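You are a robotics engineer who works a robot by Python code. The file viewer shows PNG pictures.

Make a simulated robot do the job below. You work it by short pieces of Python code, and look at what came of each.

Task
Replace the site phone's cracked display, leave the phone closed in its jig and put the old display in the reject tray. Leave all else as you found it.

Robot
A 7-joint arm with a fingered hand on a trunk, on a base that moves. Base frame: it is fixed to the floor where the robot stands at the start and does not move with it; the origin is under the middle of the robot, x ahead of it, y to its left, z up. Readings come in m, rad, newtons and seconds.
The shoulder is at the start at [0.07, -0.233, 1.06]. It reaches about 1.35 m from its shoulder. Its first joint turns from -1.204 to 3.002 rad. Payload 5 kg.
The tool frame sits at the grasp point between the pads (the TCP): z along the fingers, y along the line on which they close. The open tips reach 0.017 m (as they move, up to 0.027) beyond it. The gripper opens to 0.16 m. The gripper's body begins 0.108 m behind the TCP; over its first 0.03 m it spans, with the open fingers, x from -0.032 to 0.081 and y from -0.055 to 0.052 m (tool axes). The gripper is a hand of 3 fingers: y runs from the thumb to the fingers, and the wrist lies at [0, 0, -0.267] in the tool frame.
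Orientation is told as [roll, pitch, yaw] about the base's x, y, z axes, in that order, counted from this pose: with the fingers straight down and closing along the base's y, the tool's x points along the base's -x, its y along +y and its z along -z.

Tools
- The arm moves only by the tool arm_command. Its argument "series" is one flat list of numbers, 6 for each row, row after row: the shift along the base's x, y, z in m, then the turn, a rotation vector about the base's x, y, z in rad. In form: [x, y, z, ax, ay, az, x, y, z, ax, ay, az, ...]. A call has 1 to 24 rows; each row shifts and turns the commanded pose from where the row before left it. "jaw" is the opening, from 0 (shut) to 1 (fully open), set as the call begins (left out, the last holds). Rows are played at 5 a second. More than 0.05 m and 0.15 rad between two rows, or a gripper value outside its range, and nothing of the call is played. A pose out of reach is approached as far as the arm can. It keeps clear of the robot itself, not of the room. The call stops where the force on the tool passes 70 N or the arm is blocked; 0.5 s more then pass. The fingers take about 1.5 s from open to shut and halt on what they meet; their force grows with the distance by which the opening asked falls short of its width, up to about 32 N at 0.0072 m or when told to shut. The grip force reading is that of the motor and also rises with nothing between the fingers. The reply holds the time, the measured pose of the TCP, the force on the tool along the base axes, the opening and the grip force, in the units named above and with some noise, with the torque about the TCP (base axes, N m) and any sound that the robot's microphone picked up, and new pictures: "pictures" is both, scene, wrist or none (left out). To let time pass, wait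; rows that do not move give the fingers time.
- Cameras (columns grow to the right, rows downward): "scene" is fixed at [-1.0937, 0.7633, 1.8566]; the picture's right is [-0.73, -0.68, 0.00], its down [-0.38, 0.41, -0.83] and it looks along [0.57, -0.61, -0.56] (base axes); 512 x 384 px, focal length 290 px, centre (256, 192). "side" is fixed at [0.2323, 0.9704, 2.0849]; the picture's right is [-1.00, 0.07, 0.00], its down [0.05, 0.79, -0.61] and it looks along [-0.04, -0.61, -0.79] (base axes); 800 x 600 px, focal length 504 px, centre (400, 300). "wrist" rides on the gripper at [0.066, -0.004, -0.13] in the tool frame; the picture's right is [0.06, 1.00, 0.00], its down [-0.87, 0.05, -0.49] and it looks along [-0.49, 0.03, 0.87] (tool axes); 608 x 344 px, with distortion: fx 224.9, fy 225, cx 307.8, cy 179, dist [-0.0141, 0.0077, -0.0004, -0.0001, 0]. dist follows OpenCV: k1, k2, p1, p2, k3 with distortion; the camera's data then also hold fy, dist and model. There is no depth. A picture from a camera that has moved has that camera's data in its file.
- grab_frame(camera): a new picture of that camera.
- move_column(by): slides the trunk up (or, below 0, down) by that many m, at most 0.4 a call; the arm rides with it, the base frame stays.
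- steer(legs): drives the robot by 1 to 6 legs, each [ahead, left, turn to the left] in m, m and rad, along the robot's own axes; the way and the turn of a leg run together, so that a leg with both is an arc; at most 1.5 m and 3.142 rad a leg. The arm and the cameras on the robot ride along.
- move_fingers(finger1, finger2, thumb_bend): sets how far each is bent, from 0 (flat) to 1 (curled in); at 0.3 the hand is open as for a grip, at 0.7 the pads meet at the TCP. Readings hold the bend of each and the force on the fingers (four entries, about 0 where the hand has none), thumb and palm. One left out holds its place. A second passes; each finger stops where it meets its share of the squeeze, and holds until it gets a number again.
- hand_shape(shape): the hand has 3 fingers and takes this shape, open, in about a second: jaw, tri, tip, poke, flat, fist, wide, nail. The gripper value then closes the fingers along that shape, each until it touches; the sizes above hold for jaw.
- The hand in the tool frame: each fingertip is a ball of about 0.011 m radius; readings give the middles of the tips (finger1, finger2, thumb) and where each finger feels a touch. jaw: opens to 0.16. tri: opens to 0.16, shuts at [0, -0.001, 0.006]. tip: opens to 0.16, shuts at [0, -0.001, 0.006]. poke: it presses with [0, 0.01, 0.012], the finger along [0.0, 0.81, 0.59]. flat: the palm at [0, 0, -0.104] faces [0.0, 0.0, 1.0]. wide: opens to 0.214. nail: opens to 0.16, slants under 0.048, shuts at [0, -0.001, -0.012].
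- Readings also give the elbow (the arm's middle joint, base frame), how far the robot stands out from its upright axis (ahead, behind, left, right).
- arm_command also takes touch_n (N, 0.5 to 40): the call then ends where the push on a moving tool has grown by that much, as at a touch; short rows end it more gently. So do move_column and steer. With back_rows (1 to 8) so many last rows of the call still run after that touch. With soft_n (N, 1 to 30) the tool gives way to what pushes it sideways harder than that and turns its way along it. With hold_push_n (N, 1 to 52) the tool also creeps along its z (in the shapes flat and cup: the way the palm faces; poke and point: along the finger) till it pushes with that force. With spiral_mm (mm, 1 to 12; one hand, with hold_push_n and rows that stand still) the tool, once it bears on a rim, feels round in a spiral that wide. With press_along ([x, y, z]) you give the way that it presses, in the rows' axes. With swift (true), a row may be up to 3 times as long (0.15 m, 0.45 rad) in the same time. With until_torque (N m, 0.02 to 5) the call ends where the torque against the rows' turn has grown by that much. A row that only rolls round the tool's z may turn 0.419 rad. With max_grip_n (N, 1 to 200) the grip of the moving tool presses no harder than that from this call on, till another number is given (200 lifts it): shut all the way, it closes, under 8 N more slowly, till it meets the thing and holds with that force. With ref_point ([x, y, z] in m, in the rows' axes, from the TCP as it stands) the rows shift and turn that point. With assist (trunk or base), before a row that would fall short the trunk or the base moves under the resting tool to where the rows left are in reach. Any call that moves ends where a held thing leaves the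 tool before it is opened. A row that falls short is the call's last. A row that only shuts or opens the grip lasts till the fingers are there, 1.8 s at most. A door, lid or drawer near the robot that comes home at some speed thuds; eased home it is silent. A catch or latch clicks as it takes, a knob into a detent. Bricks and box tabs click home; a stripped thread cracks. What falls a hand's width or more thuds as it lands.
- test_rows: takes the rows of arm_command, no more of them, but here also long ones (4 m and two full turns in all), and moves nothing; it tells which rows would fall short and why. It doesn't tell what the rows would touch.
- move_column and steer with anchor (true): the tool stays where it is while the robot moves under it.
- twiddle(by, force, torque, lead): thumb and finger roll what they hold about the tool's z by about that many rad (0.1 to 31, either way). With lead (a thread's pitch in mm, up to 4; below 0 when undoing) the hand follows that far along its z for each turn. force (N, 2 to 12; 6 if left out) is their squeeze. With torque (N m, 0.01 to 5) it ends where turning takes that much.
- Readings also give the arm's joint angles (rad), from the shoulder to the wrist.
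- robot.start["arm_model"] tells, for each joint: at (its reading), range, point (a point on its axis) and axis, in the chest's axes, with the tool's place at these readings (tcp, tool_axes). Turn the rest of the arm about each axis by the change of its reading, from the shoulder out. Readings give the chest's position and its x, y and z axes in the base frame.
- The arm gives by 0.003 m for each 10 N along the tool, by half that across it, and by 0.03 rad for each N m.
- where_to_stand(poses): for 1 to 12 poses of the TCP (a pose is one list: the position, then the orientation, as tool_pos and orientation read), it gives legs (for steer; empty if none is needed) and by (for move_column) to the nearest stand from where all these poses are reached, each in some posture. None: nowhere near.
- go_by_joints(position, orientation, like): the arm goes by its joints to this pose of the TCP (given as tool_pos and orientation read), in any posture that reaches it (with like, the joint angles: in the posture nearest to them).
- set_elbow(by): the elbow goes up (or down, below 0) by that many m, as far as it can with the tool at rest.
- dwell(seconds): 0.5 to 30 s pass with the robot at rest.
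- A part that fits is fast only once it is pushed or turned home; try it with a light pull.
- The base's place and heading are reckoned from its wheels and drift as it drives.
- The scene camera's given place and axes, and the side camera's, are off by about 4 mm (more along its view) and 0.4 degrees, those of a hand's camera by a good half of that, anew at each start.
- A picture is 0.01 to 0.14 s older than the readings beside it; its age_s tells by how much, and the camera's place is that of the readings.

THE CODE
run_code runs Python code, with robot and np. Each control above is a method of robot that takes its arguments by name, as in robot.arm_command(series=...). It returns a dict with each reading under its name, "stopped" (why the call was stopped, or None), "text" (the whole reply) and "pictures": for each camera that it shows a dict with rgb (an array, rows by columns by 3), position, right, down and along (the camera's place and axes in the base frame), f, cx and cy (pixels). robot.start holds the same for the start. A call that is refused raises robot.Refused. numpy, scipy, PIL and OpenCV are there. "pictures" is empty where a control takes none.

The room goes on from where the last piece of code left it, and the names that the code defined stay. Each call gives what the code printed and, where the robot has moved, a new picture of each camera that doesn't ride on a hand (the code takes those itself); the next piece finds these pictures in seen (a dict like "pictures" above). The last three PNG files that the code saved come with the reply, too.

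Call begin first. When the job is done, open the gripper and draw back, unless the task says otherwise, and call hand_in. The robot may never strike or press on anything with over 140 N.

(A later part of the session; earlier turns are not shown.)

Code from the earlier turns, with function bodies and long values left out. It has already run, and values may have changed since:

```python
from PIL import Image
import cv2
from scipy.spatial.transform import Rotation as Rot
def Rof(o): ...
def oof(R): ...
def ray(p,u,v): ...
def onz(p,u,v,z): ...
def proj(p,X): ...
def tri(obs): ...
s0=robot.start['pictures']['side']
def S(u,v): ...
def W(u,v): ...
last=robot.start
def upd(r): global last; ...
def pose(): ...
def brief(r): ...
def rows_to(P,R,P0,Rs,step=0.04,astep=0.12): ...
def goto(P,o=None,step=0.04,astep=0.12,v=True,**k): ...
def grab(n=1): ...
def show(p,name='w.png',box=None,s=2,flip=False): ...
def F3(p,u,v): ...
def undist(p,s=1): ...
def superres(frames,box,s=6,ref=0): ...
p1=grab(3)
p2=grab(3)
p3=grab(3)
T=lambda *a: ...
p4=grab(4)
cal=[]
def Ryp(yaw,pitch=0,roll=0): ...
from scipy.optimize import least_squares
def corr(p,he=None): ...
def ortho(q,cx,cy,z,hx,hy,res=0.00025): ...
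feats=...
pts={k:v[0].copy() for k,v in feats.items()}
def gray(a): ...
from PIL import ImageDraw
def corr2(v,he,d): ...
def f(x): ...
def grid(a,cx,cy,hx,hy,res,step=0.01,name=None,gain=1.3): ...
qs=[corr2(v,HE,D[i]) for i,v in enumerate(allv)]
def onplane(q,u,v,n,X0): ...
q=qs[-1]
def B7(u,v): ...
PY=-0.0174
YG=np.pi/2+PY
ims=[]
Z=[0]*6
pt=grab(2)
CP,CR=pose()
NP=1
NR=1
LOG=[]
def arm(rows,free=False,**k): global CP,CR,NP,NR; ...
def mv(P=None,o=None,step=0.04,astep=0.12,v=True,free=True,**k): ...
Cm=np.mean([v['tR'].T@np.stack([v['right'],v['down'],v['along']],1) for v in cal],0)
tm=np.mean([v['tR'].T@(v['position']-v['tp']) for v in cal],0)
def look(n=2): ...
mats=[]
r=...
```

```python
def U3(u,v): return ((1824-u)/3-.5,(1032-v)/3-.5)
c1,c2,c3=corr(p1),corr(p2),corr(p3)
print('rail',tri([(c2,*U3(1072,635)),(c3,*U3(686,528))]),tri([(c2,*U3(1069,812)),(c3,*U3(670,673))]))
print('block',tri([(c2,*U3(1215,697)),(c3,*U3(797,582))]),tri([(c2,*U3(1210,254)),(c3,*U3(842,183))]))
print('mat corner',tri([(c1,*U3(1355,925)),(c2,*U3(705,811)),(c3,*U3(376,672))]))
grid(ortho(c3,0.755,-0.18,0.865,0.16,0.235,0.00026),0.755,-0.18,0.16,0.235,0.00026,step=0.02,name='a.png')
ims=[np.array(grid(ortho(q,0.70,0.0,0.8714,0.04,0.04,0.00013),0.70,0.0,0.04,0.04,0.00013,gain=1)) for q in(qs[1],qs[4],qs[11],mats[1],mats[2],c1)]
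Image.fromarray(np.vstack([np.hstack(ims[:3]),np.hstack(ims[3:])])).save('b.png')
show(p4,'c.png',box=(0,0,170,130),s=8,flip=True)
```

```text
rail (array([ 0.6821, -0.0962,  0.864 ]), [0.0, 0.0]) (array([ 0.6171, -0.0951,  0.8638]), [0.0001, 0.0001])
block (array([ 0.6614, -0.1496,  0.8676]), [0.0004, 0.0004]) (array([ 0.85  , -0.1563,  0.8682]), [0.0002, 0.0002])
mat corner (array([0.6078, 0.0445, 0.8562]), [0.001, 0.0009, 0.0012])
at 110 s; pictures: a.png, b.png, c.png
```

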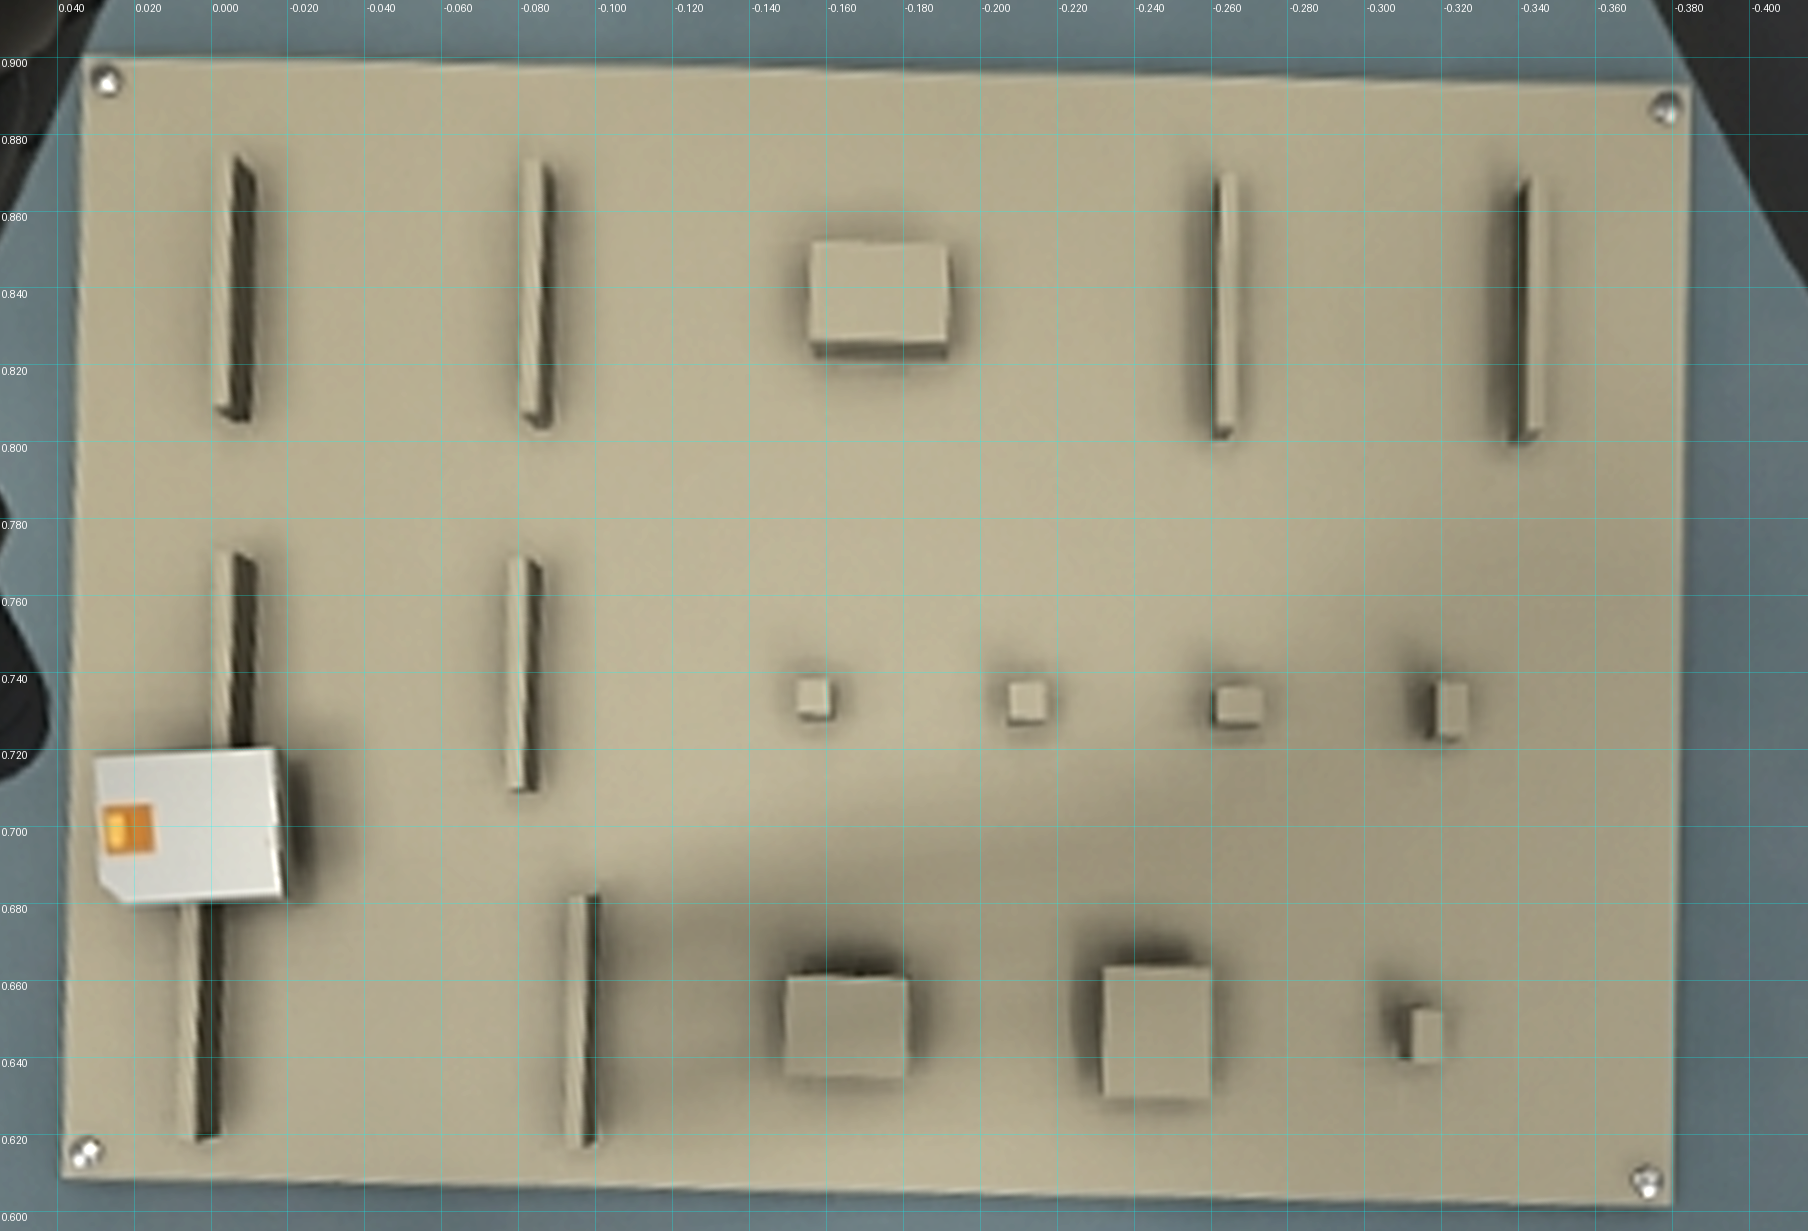

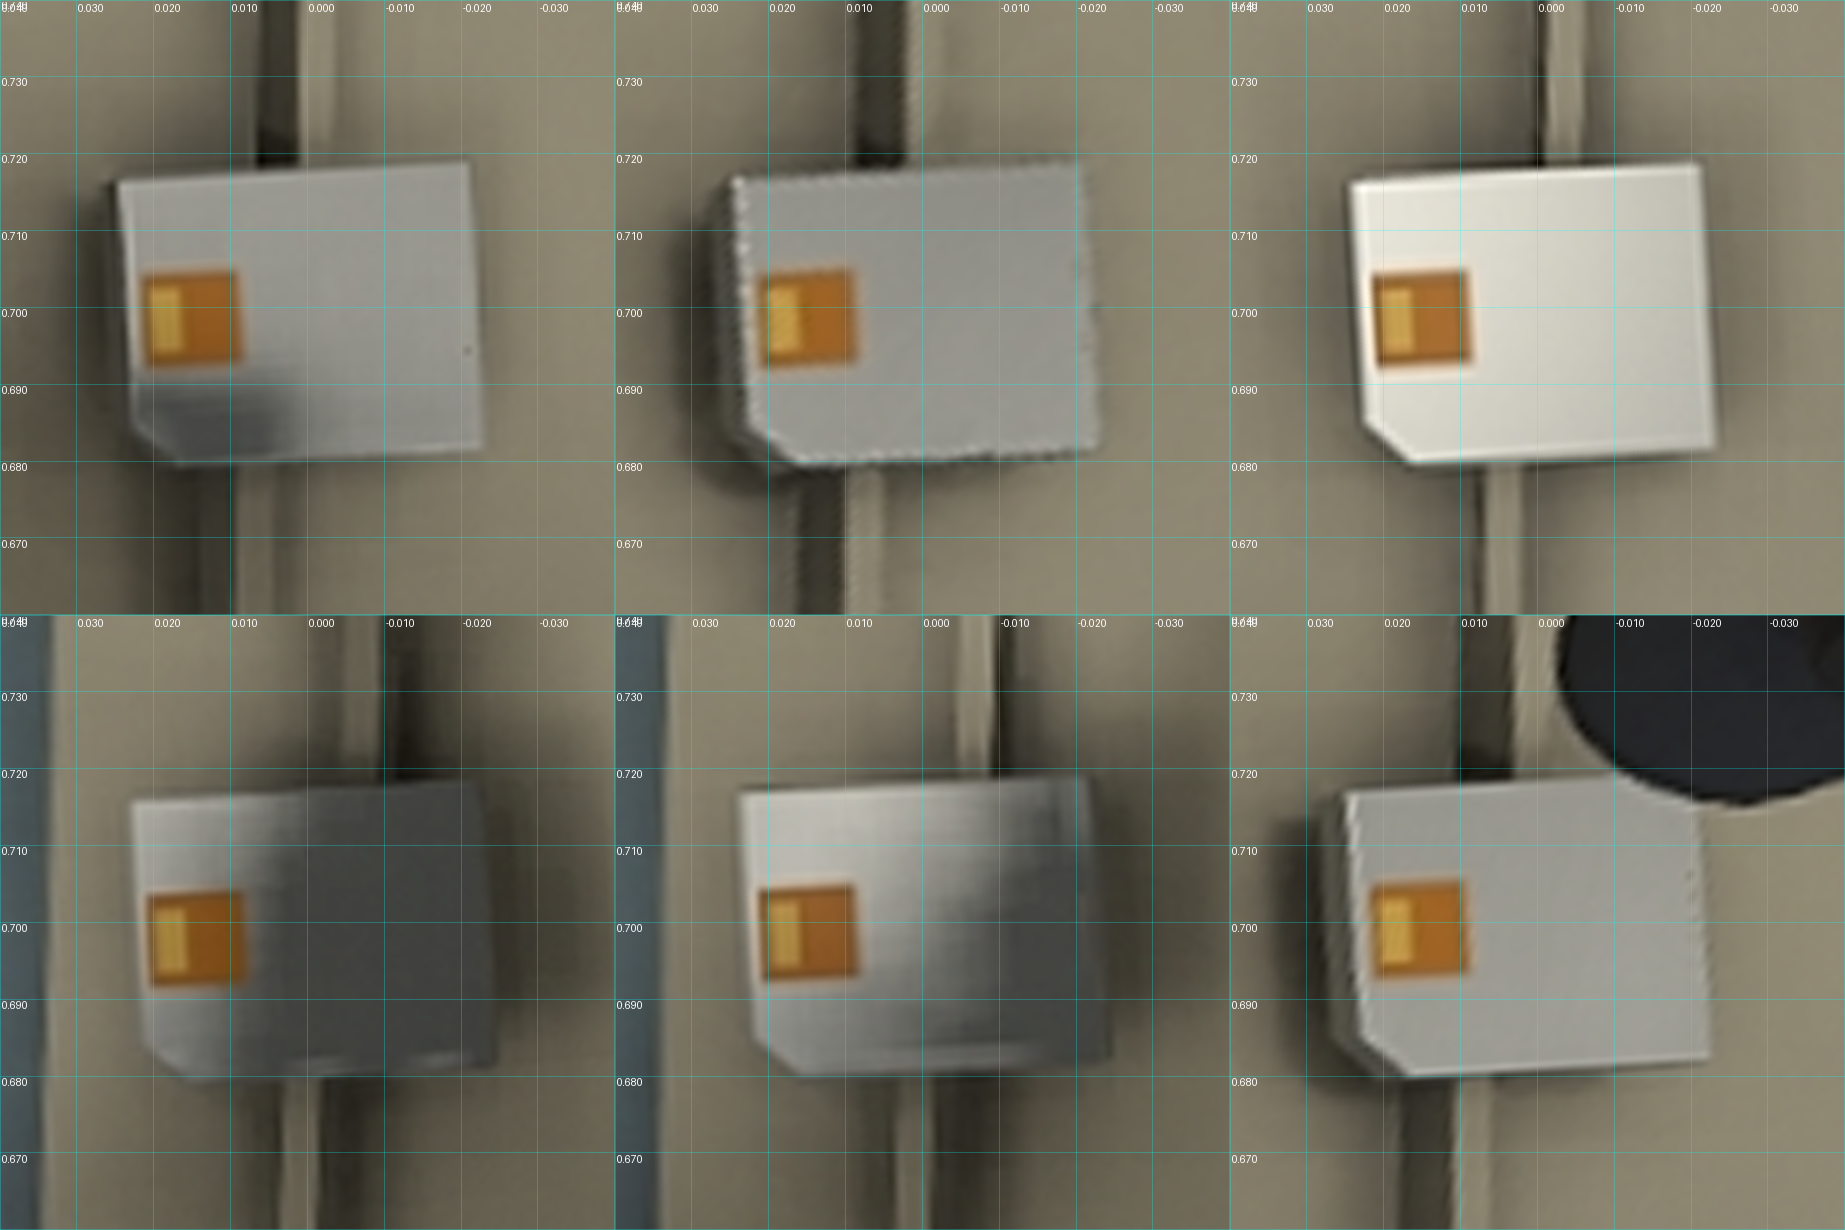

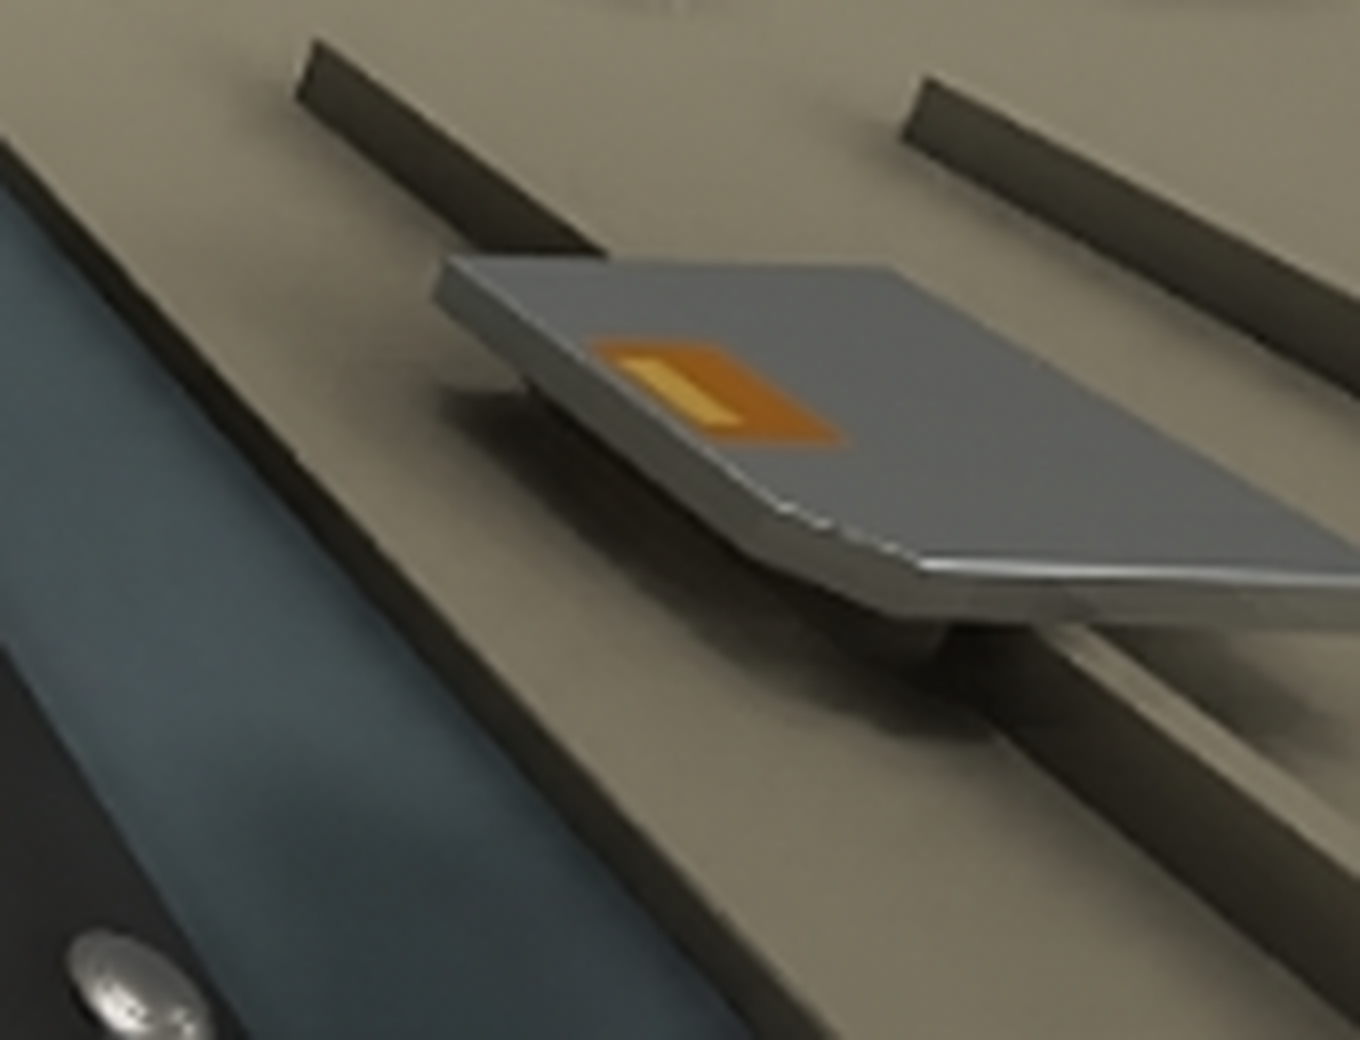

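```python
TPL={}
def mk(key,views,X,hx,hy,res=0.0002,g=gray):
    TPL[key]=(np.array(X),hx,hy,res,g,np.mean([g(ortho(q,X[0],X[1],X[2],hx,hy,res)) for q in views],0).astype(np.float32))
def find(q,key,X=None,M=0.005):
    X0,hx,hy,res,g,tpl=TPL[key]; X=X0 if X is None else np.array(X)
    im=g(ortho(q,X[0],X[1],X[2],hx+M,hy+M,res))
    c=cv2.matchTemplate(im,tpl,cv2.TM_CCOEFF_NORMED);_,mx,_,(a,b)=cv2.minMaxLoc(c)
    if not(0<a<c.shape[1]-1 and 0<b<c.shape[0]-1): return np.array([np.nan,np.nan]),0
    sa=a+.5*(c[b,a-1]-c[b,a+1])/(c[b,a-1]-2*c[b,a]+c[b,a+1]); sb=b+.5*(c[b-1,a]-c[b+1,a])/(c[b-1,a]-2*c[b,a]+c[b+1,a])
    return np.array([M-sb*res,M-sa*res]),round(mx,2)
vs=[qs[i] for i in (1,4,5,6,7,9,10,12)]
for k in('win','grille','txt','lab1','lab2'): mk(k,vs,pts[k],*feats[k][1:])
scr={}
for k,ob in {'sFR':((1170,477),(620,449)),'sNR':((1186,781),(577,700)),'sNL':((636,736),(146,665))}.items():
    scr[k]=tri([(qs[13],*U3(*ob[0])),(qs[14],*U3(*ob[1]))])[0]
scr['sFL']=scr['sFR']+scr['sNL']-scr['sNR'];print(scr)
for k in scr: mk(k,vs,[scr[k][0],scr[k][1],0.8622],0.006,0.006)
def rep(q,keys,**k):
    print(' '.join('%s(%.1f,%.1f|%.2f)'%(kk,*(1000*d),s) for kk in keys for d,s in [find(q,kk,**k)]))
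JK=['lab1','lab2','sFR','sNR','sNL','sFL']; CK=['win','grille','txt']
mv([0.7023,0.1826,0.96],[0,0,YG],jaw=0.45)
for z in(0.96,0.94,0.92,0.91):
    mv([0.7023,0.1826,z],v=False); q=look(); print(z,(pose()[0]-CP)*1000); rep(q,CK+JK)
```

```text
{'sFR': array([0.7491, 0.0942, 0.8621]), 'sNR': array([0.6467, 0.0962, 0.863 ]), 'sNL': array([0.6501, 0.272 , 0.8628]), 'sFL': array([0.7525, 0.27  , 0.8619])}
t 112.4 pos [0.7021, 0.1818, 0.9596] ori [0.002, 0.003, 1.554] F [1.4, 0.9, -0.3] M [0.01, -0.02, 0.01] open 0.0701 gf 0.0 stop None
0.96 [0.4615 0.4615 0.9231]
win(-0.3,-0.3|0.98) grille(0.1,-0.9|0.95) txt(-0.1,-0.6|0.87) lab1(0.2,-0.8|0.98) lab2(0.1,-0.3|0.98) sFR(-0.4,-0.2|0.97) sNR(0.0,-0.0|0.98) sNL(0.6,-1.0|0.97) sFL(-0.0,-1.3|0.98)
0.94 [-0.0929  0.3714  0.9286]
win(-0.1,-0.5|0.98) grille(0.2,-0.8|0.97) txt(0.1,-0.7|0.86) lab1(0.3,-0.7|0.97) lab2(0.2,-0.5|0.98) sFR(-0.0,-0.3|0.94) sNR(0.2,-0.4|0.97) sNL(0.5,-0.9|0.97) sFL(0.4,-0.9|0.98)
0.92 [-0.4667  0.56    1.3067]
win(0.0,-0.2|0.98) grille(0.4,-0.4|0.97) txt(0.2,-0.3|0.88) lab1(0.4,-0.4|0.78) lab2(0.3,-0.2|0.97) sFR(0.2,0.4|0.79) sNR(0.3,-0.1|0.97) sNL(0.7,-0.3|0.97) sFL(0.4,-0.3|0.96)
0.91 [ 1.2187  0.4687 -1.2188]
win(-1.0,-0.2|0.98) grille(-0.8,0.1|0.96) txt(-0.9,-0.1|0.89) lab1(-1.0,-4.0|0.43) lab2(-1.0,-0.2|0.97) sFR(-0.5,1.0|0.61) sNR(-1.0,-0.3|0.97) sNL(-0.7,0.1|0.96) sFL(-0.5,0.1|0.98)
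at 115 s; pictures: scene, side
```

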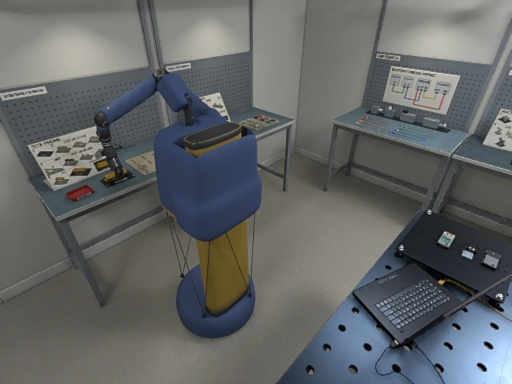

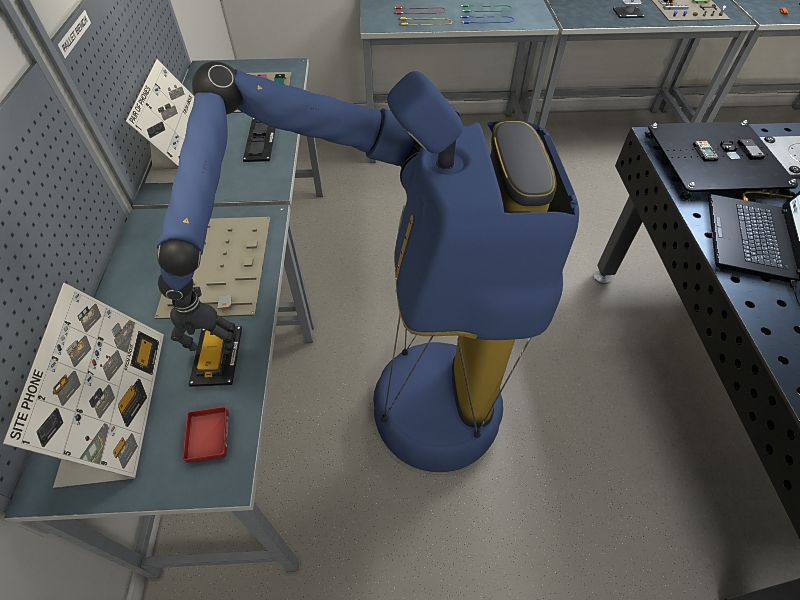

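```python
def look(n=2):
    p=grab(n); q=corr(p); q['tp'],q['tR']=pose(); 
    C=np.stack([p['right'],p['down'],p['along']],1); q['tR']=C@Cm.T
    return q
def adj(q,d):
    q=dict(q);Rr=Rot.from_rotvec(d[3:]).as_matrix();tp=q['tp']
    q['position']=tp+Rr@(q['position']-tp)+d[:3]
    for k in('right','down','along'): q[k]=Rr@q[k]
    q['tp']=tp+d[:3];q['tR']=Rr@q['tR'];return q
def fix(q,keys=None,thr=0.88,v=False):
    ob=[]
    for k in keys or JK:
        X=TPL[k][0];uv=proj(q,X)[0]
        if not(8<uv[0]<600 and 8<uv[1]<336): continue
        d,s=find(q,k,M=0.004)
        if s>thr: ob.append((k,X,proj(q,X+np.r_[d,0])[0]))
    if not ob: print('no jig marks');return q
    f=lambda d: np.concatenate([(proj(adj(q,d),X)[0]-uv)/0.2 for k,X,uv in ob]+[d[:3]/0.0005,d[3:]/0.003])
    s=least_squares(f,np.zeros(6),x_scale=0.001,loss='soft_l1',f_scale=2)
    if v: print([o[0] for o in ob],s.x*1000,'rms',np.sqrt(np.mean(s.fun[:-6]**2)).round(2))
    return adj(q,s.x)
def servo(P,o=None,tol=0.0004,n=4,keys=None,v=True,**k):
    R=CR if o is None else (Rof(o) if np.ndim(o)==1 else o)
    mv(P,R,v=False,**k)
    for i in range(n+1):
        q=fix(look(),keys); e=np.array(P)-q['tp']; er=Rot.from_matrix(R@q['tR'].T).as_rotvec()
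        if v: print('servo err',(e*1000).round(1),(er*1000).round(0))
        if np.abs(e).max()<tol or i==n: break
        arm([list(e*0.8)+[0,0,0],Z])
    return q
def st(r=None):
    r=r or last
    print('pos',r['tool_pos'],r['orientation'],'F',r.get('mean force',r['contact_force']),'M',r['moment'],'open',r['opening'],'gf',r['grasp_force'],'ff',r['finger forces'],'stop',r['stopped'],{k:r[k] for k in r if 'sound' in k or 'heard' in k})
q=servo([0.7023,0.1826,0.8948],[0,0,YG],keys=JK+CK)
r=arm([Z]*8,jaw=0.0,max_grip_n=16);print(r['text'])
q=fix(look(),v=True);print(q['tp']);rep(q,CK);show(q,'a.png',box=(150,20,450,280),s=5)
```

```text
servo err [-0.3 -1.9 -1.3] [ 1. -3. -1.]
servo err [-2.2  1.9  1.9] [ 2. -1. -1.]
servo err [ 0.3 -0.1  1.2] [ 1. -1. -2.]
servo err [ 0.3 -0.7 -1.8] [ 1. -1. -1.]
servo err [-0.3  0.8  0.4] [ 2. -2. -2.]
time_s: 120.5
tool_pos: [0.7017, 0.1832, 0.8941]
orientation: [0.002, 0.003, 1.554]
contact_force: [-0.3, 0.2, -0.4]
mean force: [0.28, 0.0, 0.0]
moment: [-0.02, -0.04, -0.02]
opening: 0.0511
grasp_force: 15.8
shape: jaw
bend: [0.59, 0.59, 0.56]
finger forces: [7.4, 7.4, 0.0, 0.0, 14.7, 0.0]
fingertips: [[0.0154, 0.0331, 0.0058], [-0.0151, 0.0341, 0.006], [0.0008, -0.0402, 0.0048]]
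touch: [[0.015, 0.0252, 0.0059], [-0.015, 0.0258, 0.0049], [0.0002, -0.0311, 0.0048]]
joint angles: [2.014, -0.005, -2.056, 1.681, -1.042, 0.387, 0.126]
elbow: [0.585, -0.1962, 1.4373]
joints allow a turn about the tool's z of: [2.967, -3.316]
trunk travel left (down, up): [-0.602, 0.338]
robot x, y, heading: [0.0037, -0.0009, -0.004]
stands out: [0.788, 0.28, 0.28, 0.315]
chest position: [0.0066, -0.0018, 1.2099]
chest axes: [[1.0, 0.0, -0.0049], [0.0, 1.0, 0.001], [0.0049, -0.001, 1.0]]
['lab2', 'sNR', 'sNL', 'sFL'] [ 0.9289 -1.0951  0.0671 -2.6737  0.8996  1.1512] rms 0.48
[0.7026 0.1821 0.8942]
win(-0.6,0.2|0.98) grille(-0.7,0.3|0.96) txt(-0.6,0.3|0.88)
at 121 s; pictures: scene, side, a.png
```

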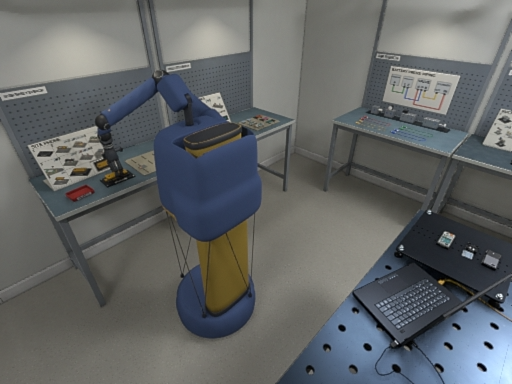

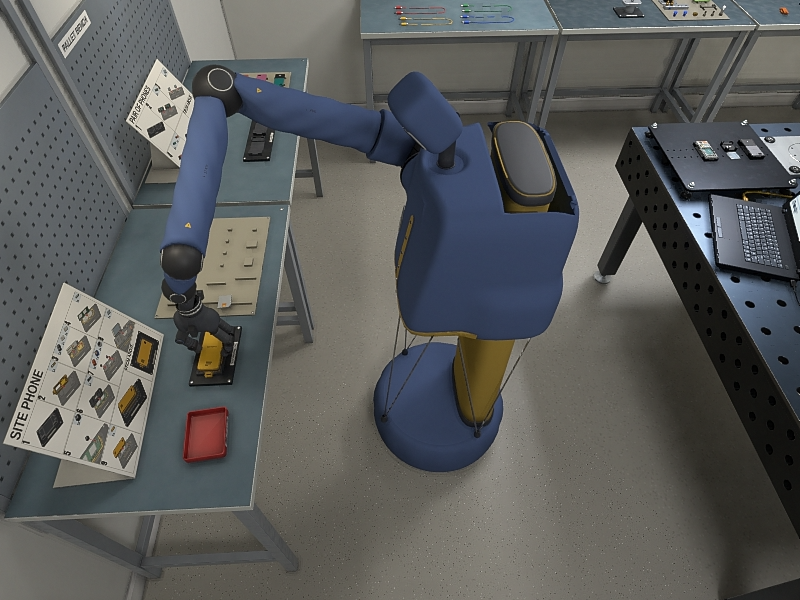

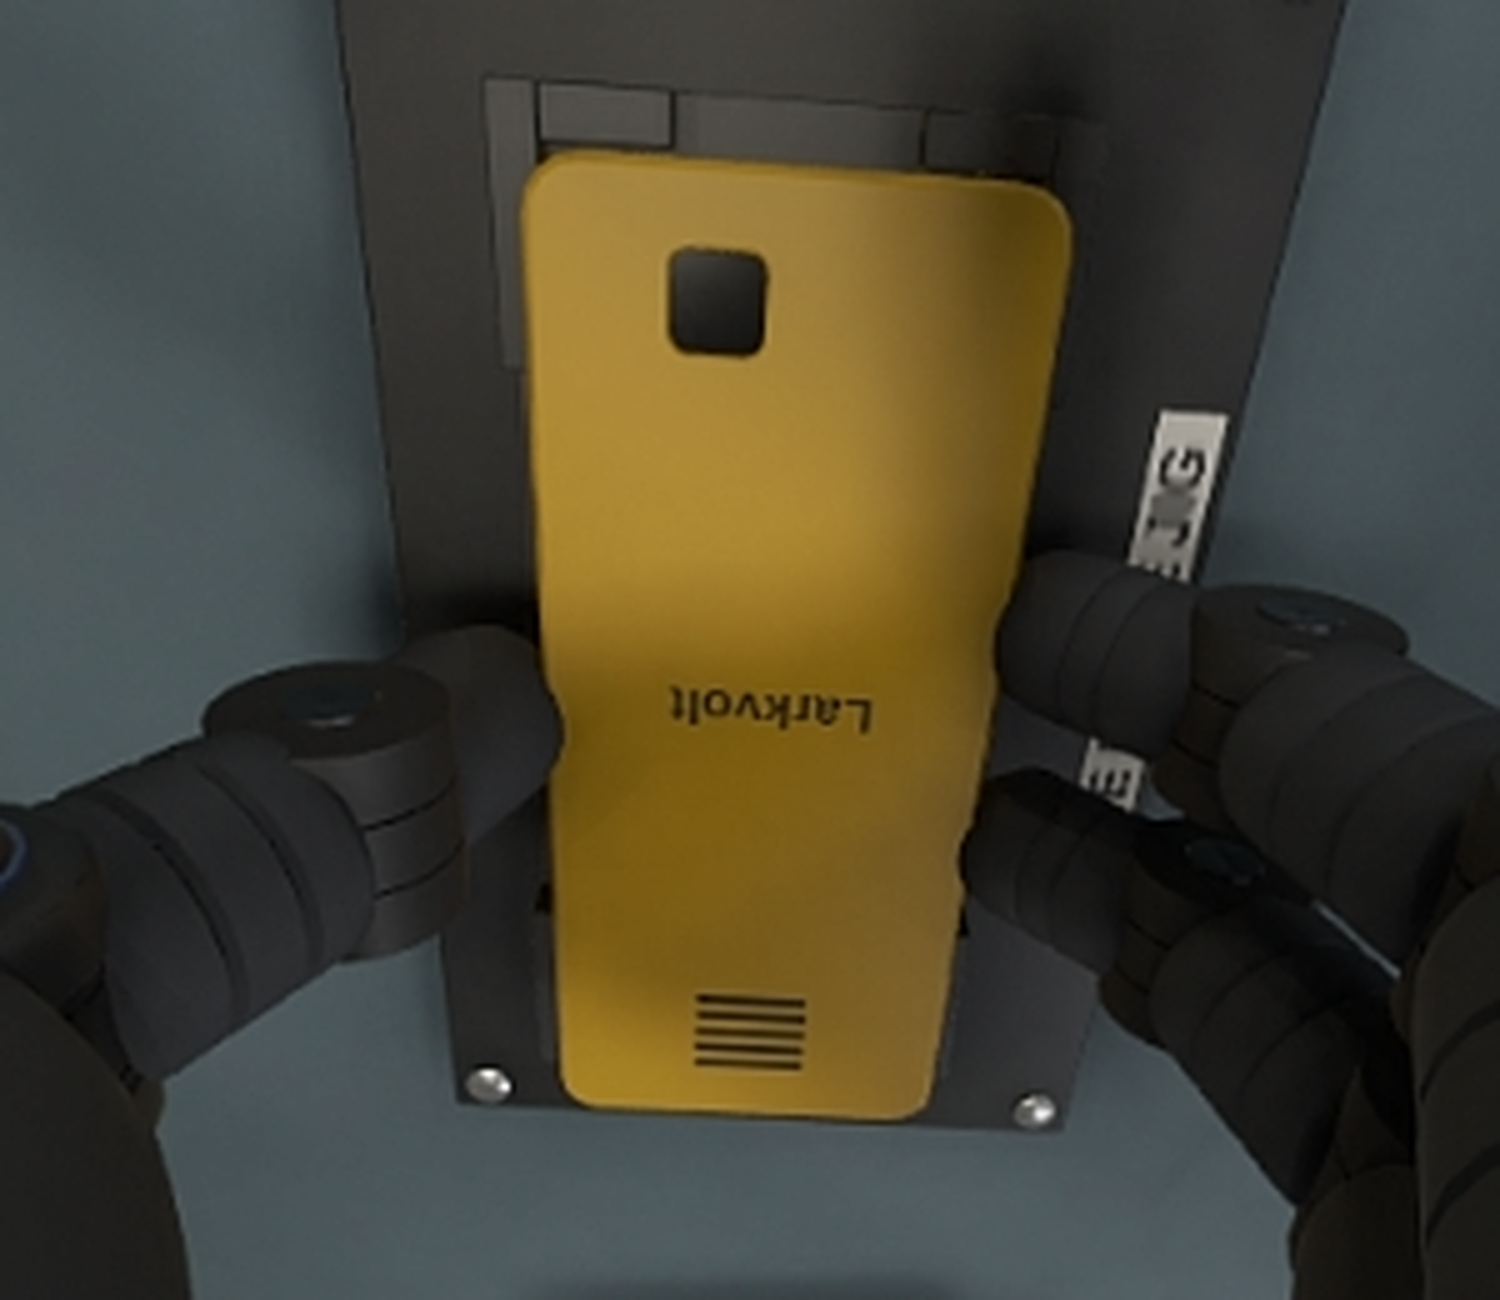

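```python
def overlay(q,name,box=(150,20,450,280),s=5,tips=None,pts_=None):
    im=Image.fromarray(np.clip(q['rgb']*1.4,0,255).astype(np.uint8)).crop(box);im=im.resize((im.width*s,im.height*s),Image.LANCZOS);d=ImageDraw.Draw(im)
    for t in (last['fingertips'] if tips is None else tips):
        X=q['tp']+q['tR']@np.array(t);uv=(proj(q,X)[0]+.5-box[:2])*s;rr=0.011*225/np.linalg.norm(X-q['position'])*s
        d.ellipse([uv[0]-rr,uv[1]-rr,uv[0]+rr,uv[1]+rr],outline=(0,255,0))
    if pts_ is not None:
        uv=(proj(q,pts_)+.5-box[:2])*s;d.line([tuple(a) for a in uv]+[tuple(uv[0])],fill=(255,0,255))
    im.save(name)
overlay(q,'a.png'); qcov0=q
for i in range(8):
    r=arm([[0,0,0.001,0,0,0],Z,Z]);st()
    if r['mean force'][2]<-12 or r['stopped']: break
q=fix(look(),v=True);print(q['tp']);show(q,'b.png',box=(150,0,450,280),s=5)
```

```text
pos [0.7002, 0.1817, 0.8953] [0.002, 0.003, 1.554] F [-0.38, -0.14, -0.56] M [0.0, 0.01, 0.01] open 0.0511 gf 16.2 ff [7.4, 7.3, 0.0, 0.1, 14.7, 0.1] stop None {}
pos [0.7007, 0.1819, 0.8958] [0.002, 0.003, 1.554] F [0.02, 0.16, -1.33] M [0.01, 0.03, -0.02] open 0.0511 gf 16.3 ff [7.5, 7.3, 0.0, 0.0, 14.8, 0.0] stop None {}
pos [0.7007, 0.1819, 0.8957] [0.002, 0.003, 1.554] F [-0.37, 0.05, -1.37] M [0.01, 0.01, 0.0] open 0.0511 gf 16.1 ff [7.3, 7.3, 0.0, 0.0, 14.7, 0.0] stop None {}
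pos [0.7017, 0.1816, 0.8985] [0.002, 0.003, 1.554] F [-0.14, 0.19, -1.39] M [0.01, -0.01, 0.01] open 0.0511 gf 16.0 ff [7.4, 7.4, 0.0, 0.0, 14.7, 0.0] stop None {}
pos [0.7006, 0.182, 0.9002] [0.002, 0.003, 1.554] F [0.04, 0.06, -1.02] M [0.03, 0.04, 0.0] open 0.0511 gf 15.7 ff [7.3, 7.5, 0.0, 0.0, 14.8, 0.0] stop None {}
pos [0.701, 0.1818, 0.9006] [0.002, 0.003, 1.554] F [0.1, 0.0, -1.84] M [0.0, -0.01, 0.0] open 0.0511 gf 15.6 ff [7.4, 7.5, 0.0, 0.0, 14.8, 0.1] stop None {}
pos [0.7006, 0.1818, 0.902] [0.002, 0.003, 1.554] F [0.38, 0.25, -1.49] M [-0.04, 0.02, 0.02] open 0.0511 gf 15.9 ff [7.4, 7.5, 0.0, 0.0, 14.8, 0.1] stop None {}
pos [0.701, 0.1816, 0.9024] [0.002, 0.003, 1.554] F [0.39, -0.31, -1.04] M [0.01, -0.02, 0.02] open 0.0511 gf 16.1 ff [7.4, 7.3, 0.1, 0.1, 14.9, 0.1] stop None {}
['lab2', 'sNR', 'sNL', 'sFL'] [-0.2937 -0.8549 -0.0436 -1.1428  1.5592  0.8097] rms 0.28
[0.7007 0.1807 0.9024]
at 126 s; pictures: scene, side, a.png, b.png
```

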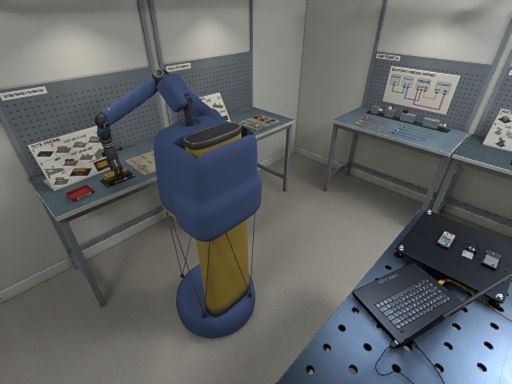

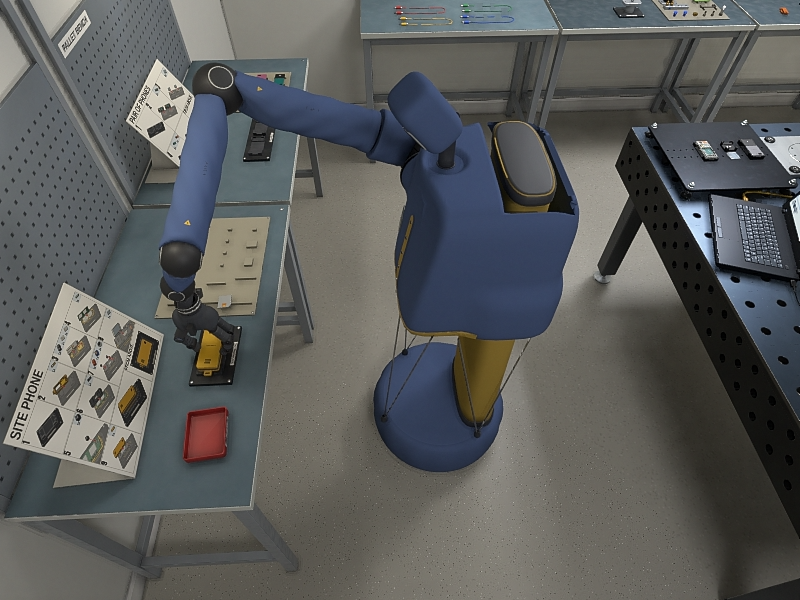

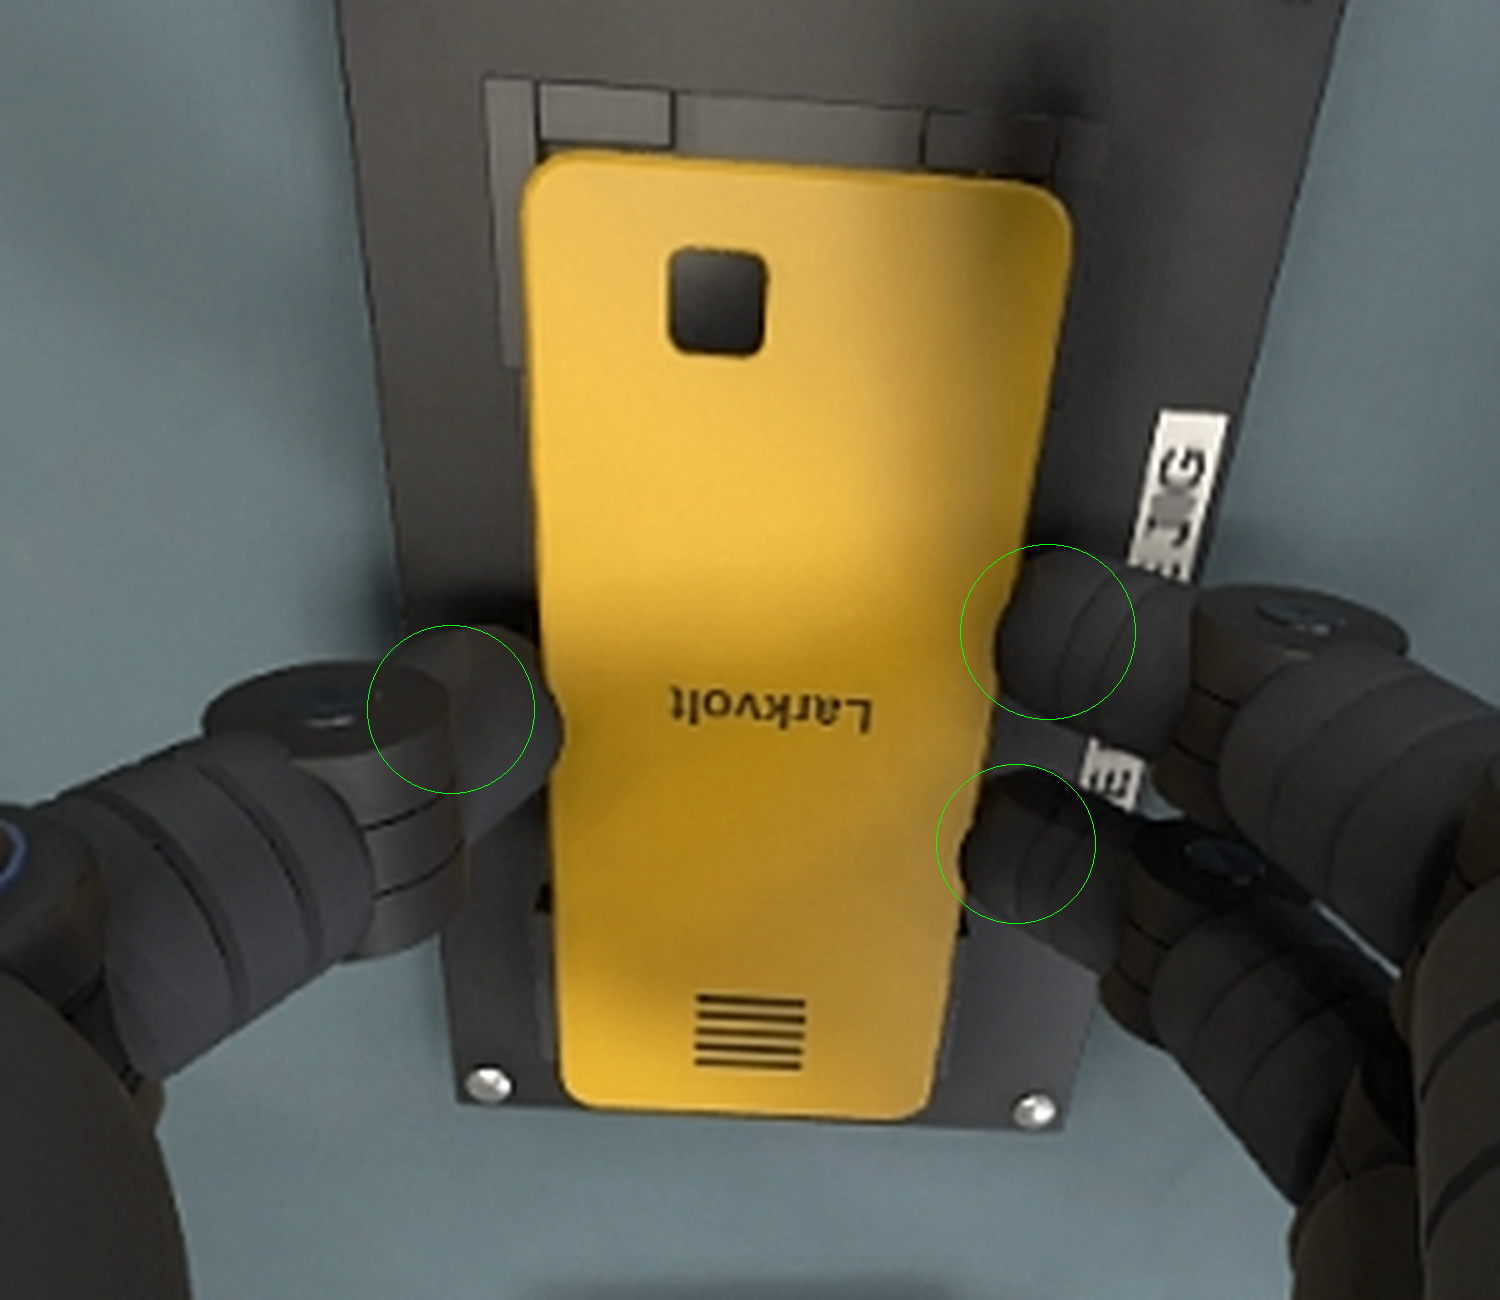

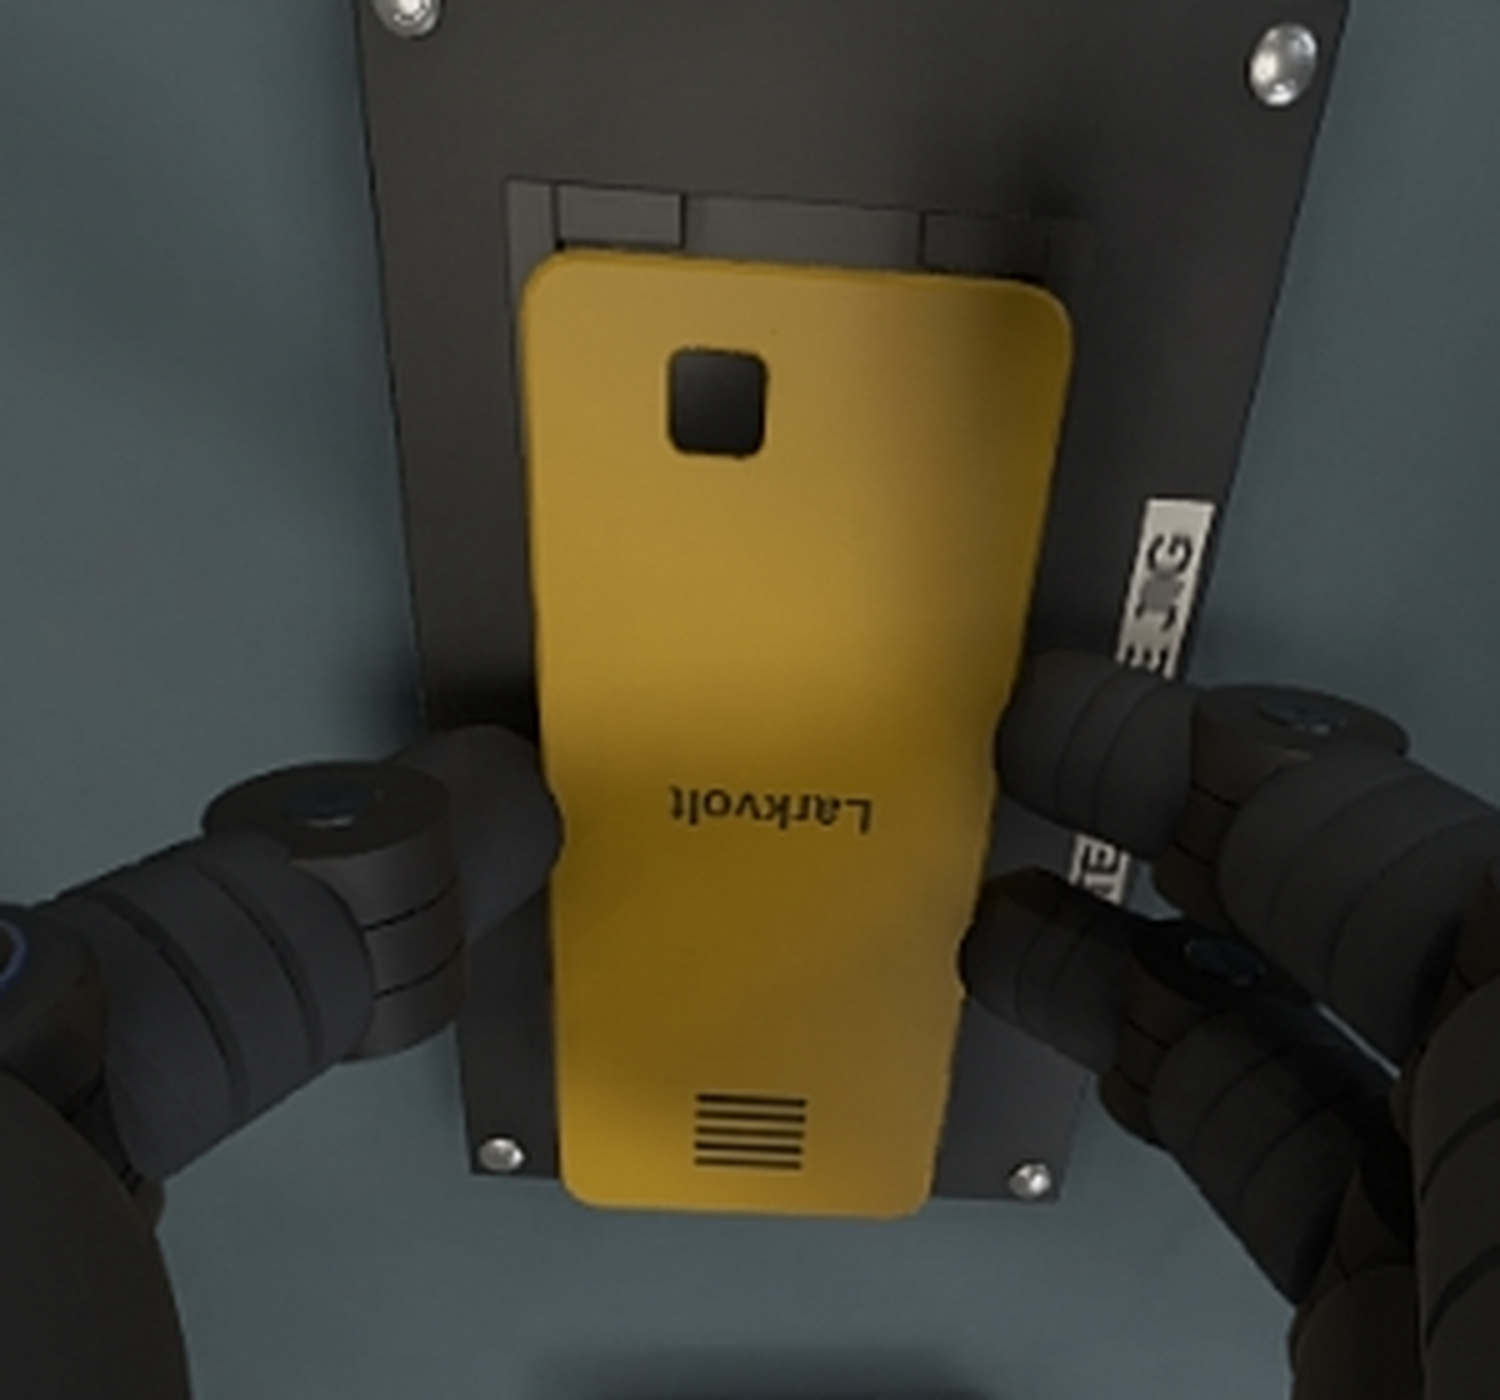

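```python
def sidezoom(n=4,box=(180,310,260,400),s=10,cam='side'):
    a=np.mean([robot.grab_frame(camera=cam)['pictures'][cam]['rgb'] for i in range(n)],0)
    im=Image.fromarray(np.clip(a*1.3,0,255).astype(np.uint8)).crop(box);return im.resize((im.width*s,im.height*s),Image.LANCZOS)
a=sidezoom()
b=Image.fromarray(np.clip(s0['rgb']*1.3,0,255).astype(np.uint8)).crop((180,310,260,400)).resize((800,900),Image.LANCZOS)
Image.fromarray(np.hstack([np.array(b),np.array(a)])).save('a.png')
r=upd(robot.dwell(seconds=4));print(r['text'])
```

```text
time_s: 130.1
tool_pos: [0.701, 0.1816, 0.9024]
orientation: [0.002, 0.003, 1.554]
contact_force: [0.1, 0.6, -2.0]
mean force: [-0.02, -0.04, -1.59]
moment: [0.0, -0.01, -0.01]
opening: 0.0511
grasp_force: 15.9
shape: jaw
bend: [0.59, 0.59, 0.56]
finger forces: [7.4, 7.5, 0.0, 0.1, 14.8, 0.1]
fingertips: [[0.0154, 0.0331, 0.0058], [-0.0151, 0.0341, 0.006], [0.0008, -0.0402, 0.0048]]
touch: [[0.0151, 0.0248, 0.0063], [-0.0151, 0.0246, 0.0063], [0.0002, -0.0307, 0.0051]]
joint angles: [2.023, -0.003, -2.051, 1.681, -1.049, 0.396, 0.124]
elbow: [0.5836, -0.1978, 1.4425]
trunk travel left (down, up): [-0.602, 0.338]
robot x, y, heading: [0.0037, -0.0009, -0.004]
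stands out: [0.789, 0.28, 0.28, 0.315]
chest position: [0.0066, -0.0018, 1.2099]
chest axes: [[1.0, 0.0, -0.005], [0.0, 1.0, 0.001], [0.005, -0.001, 1.0]]
at 130 s; pictures: scene, side, a.png
```

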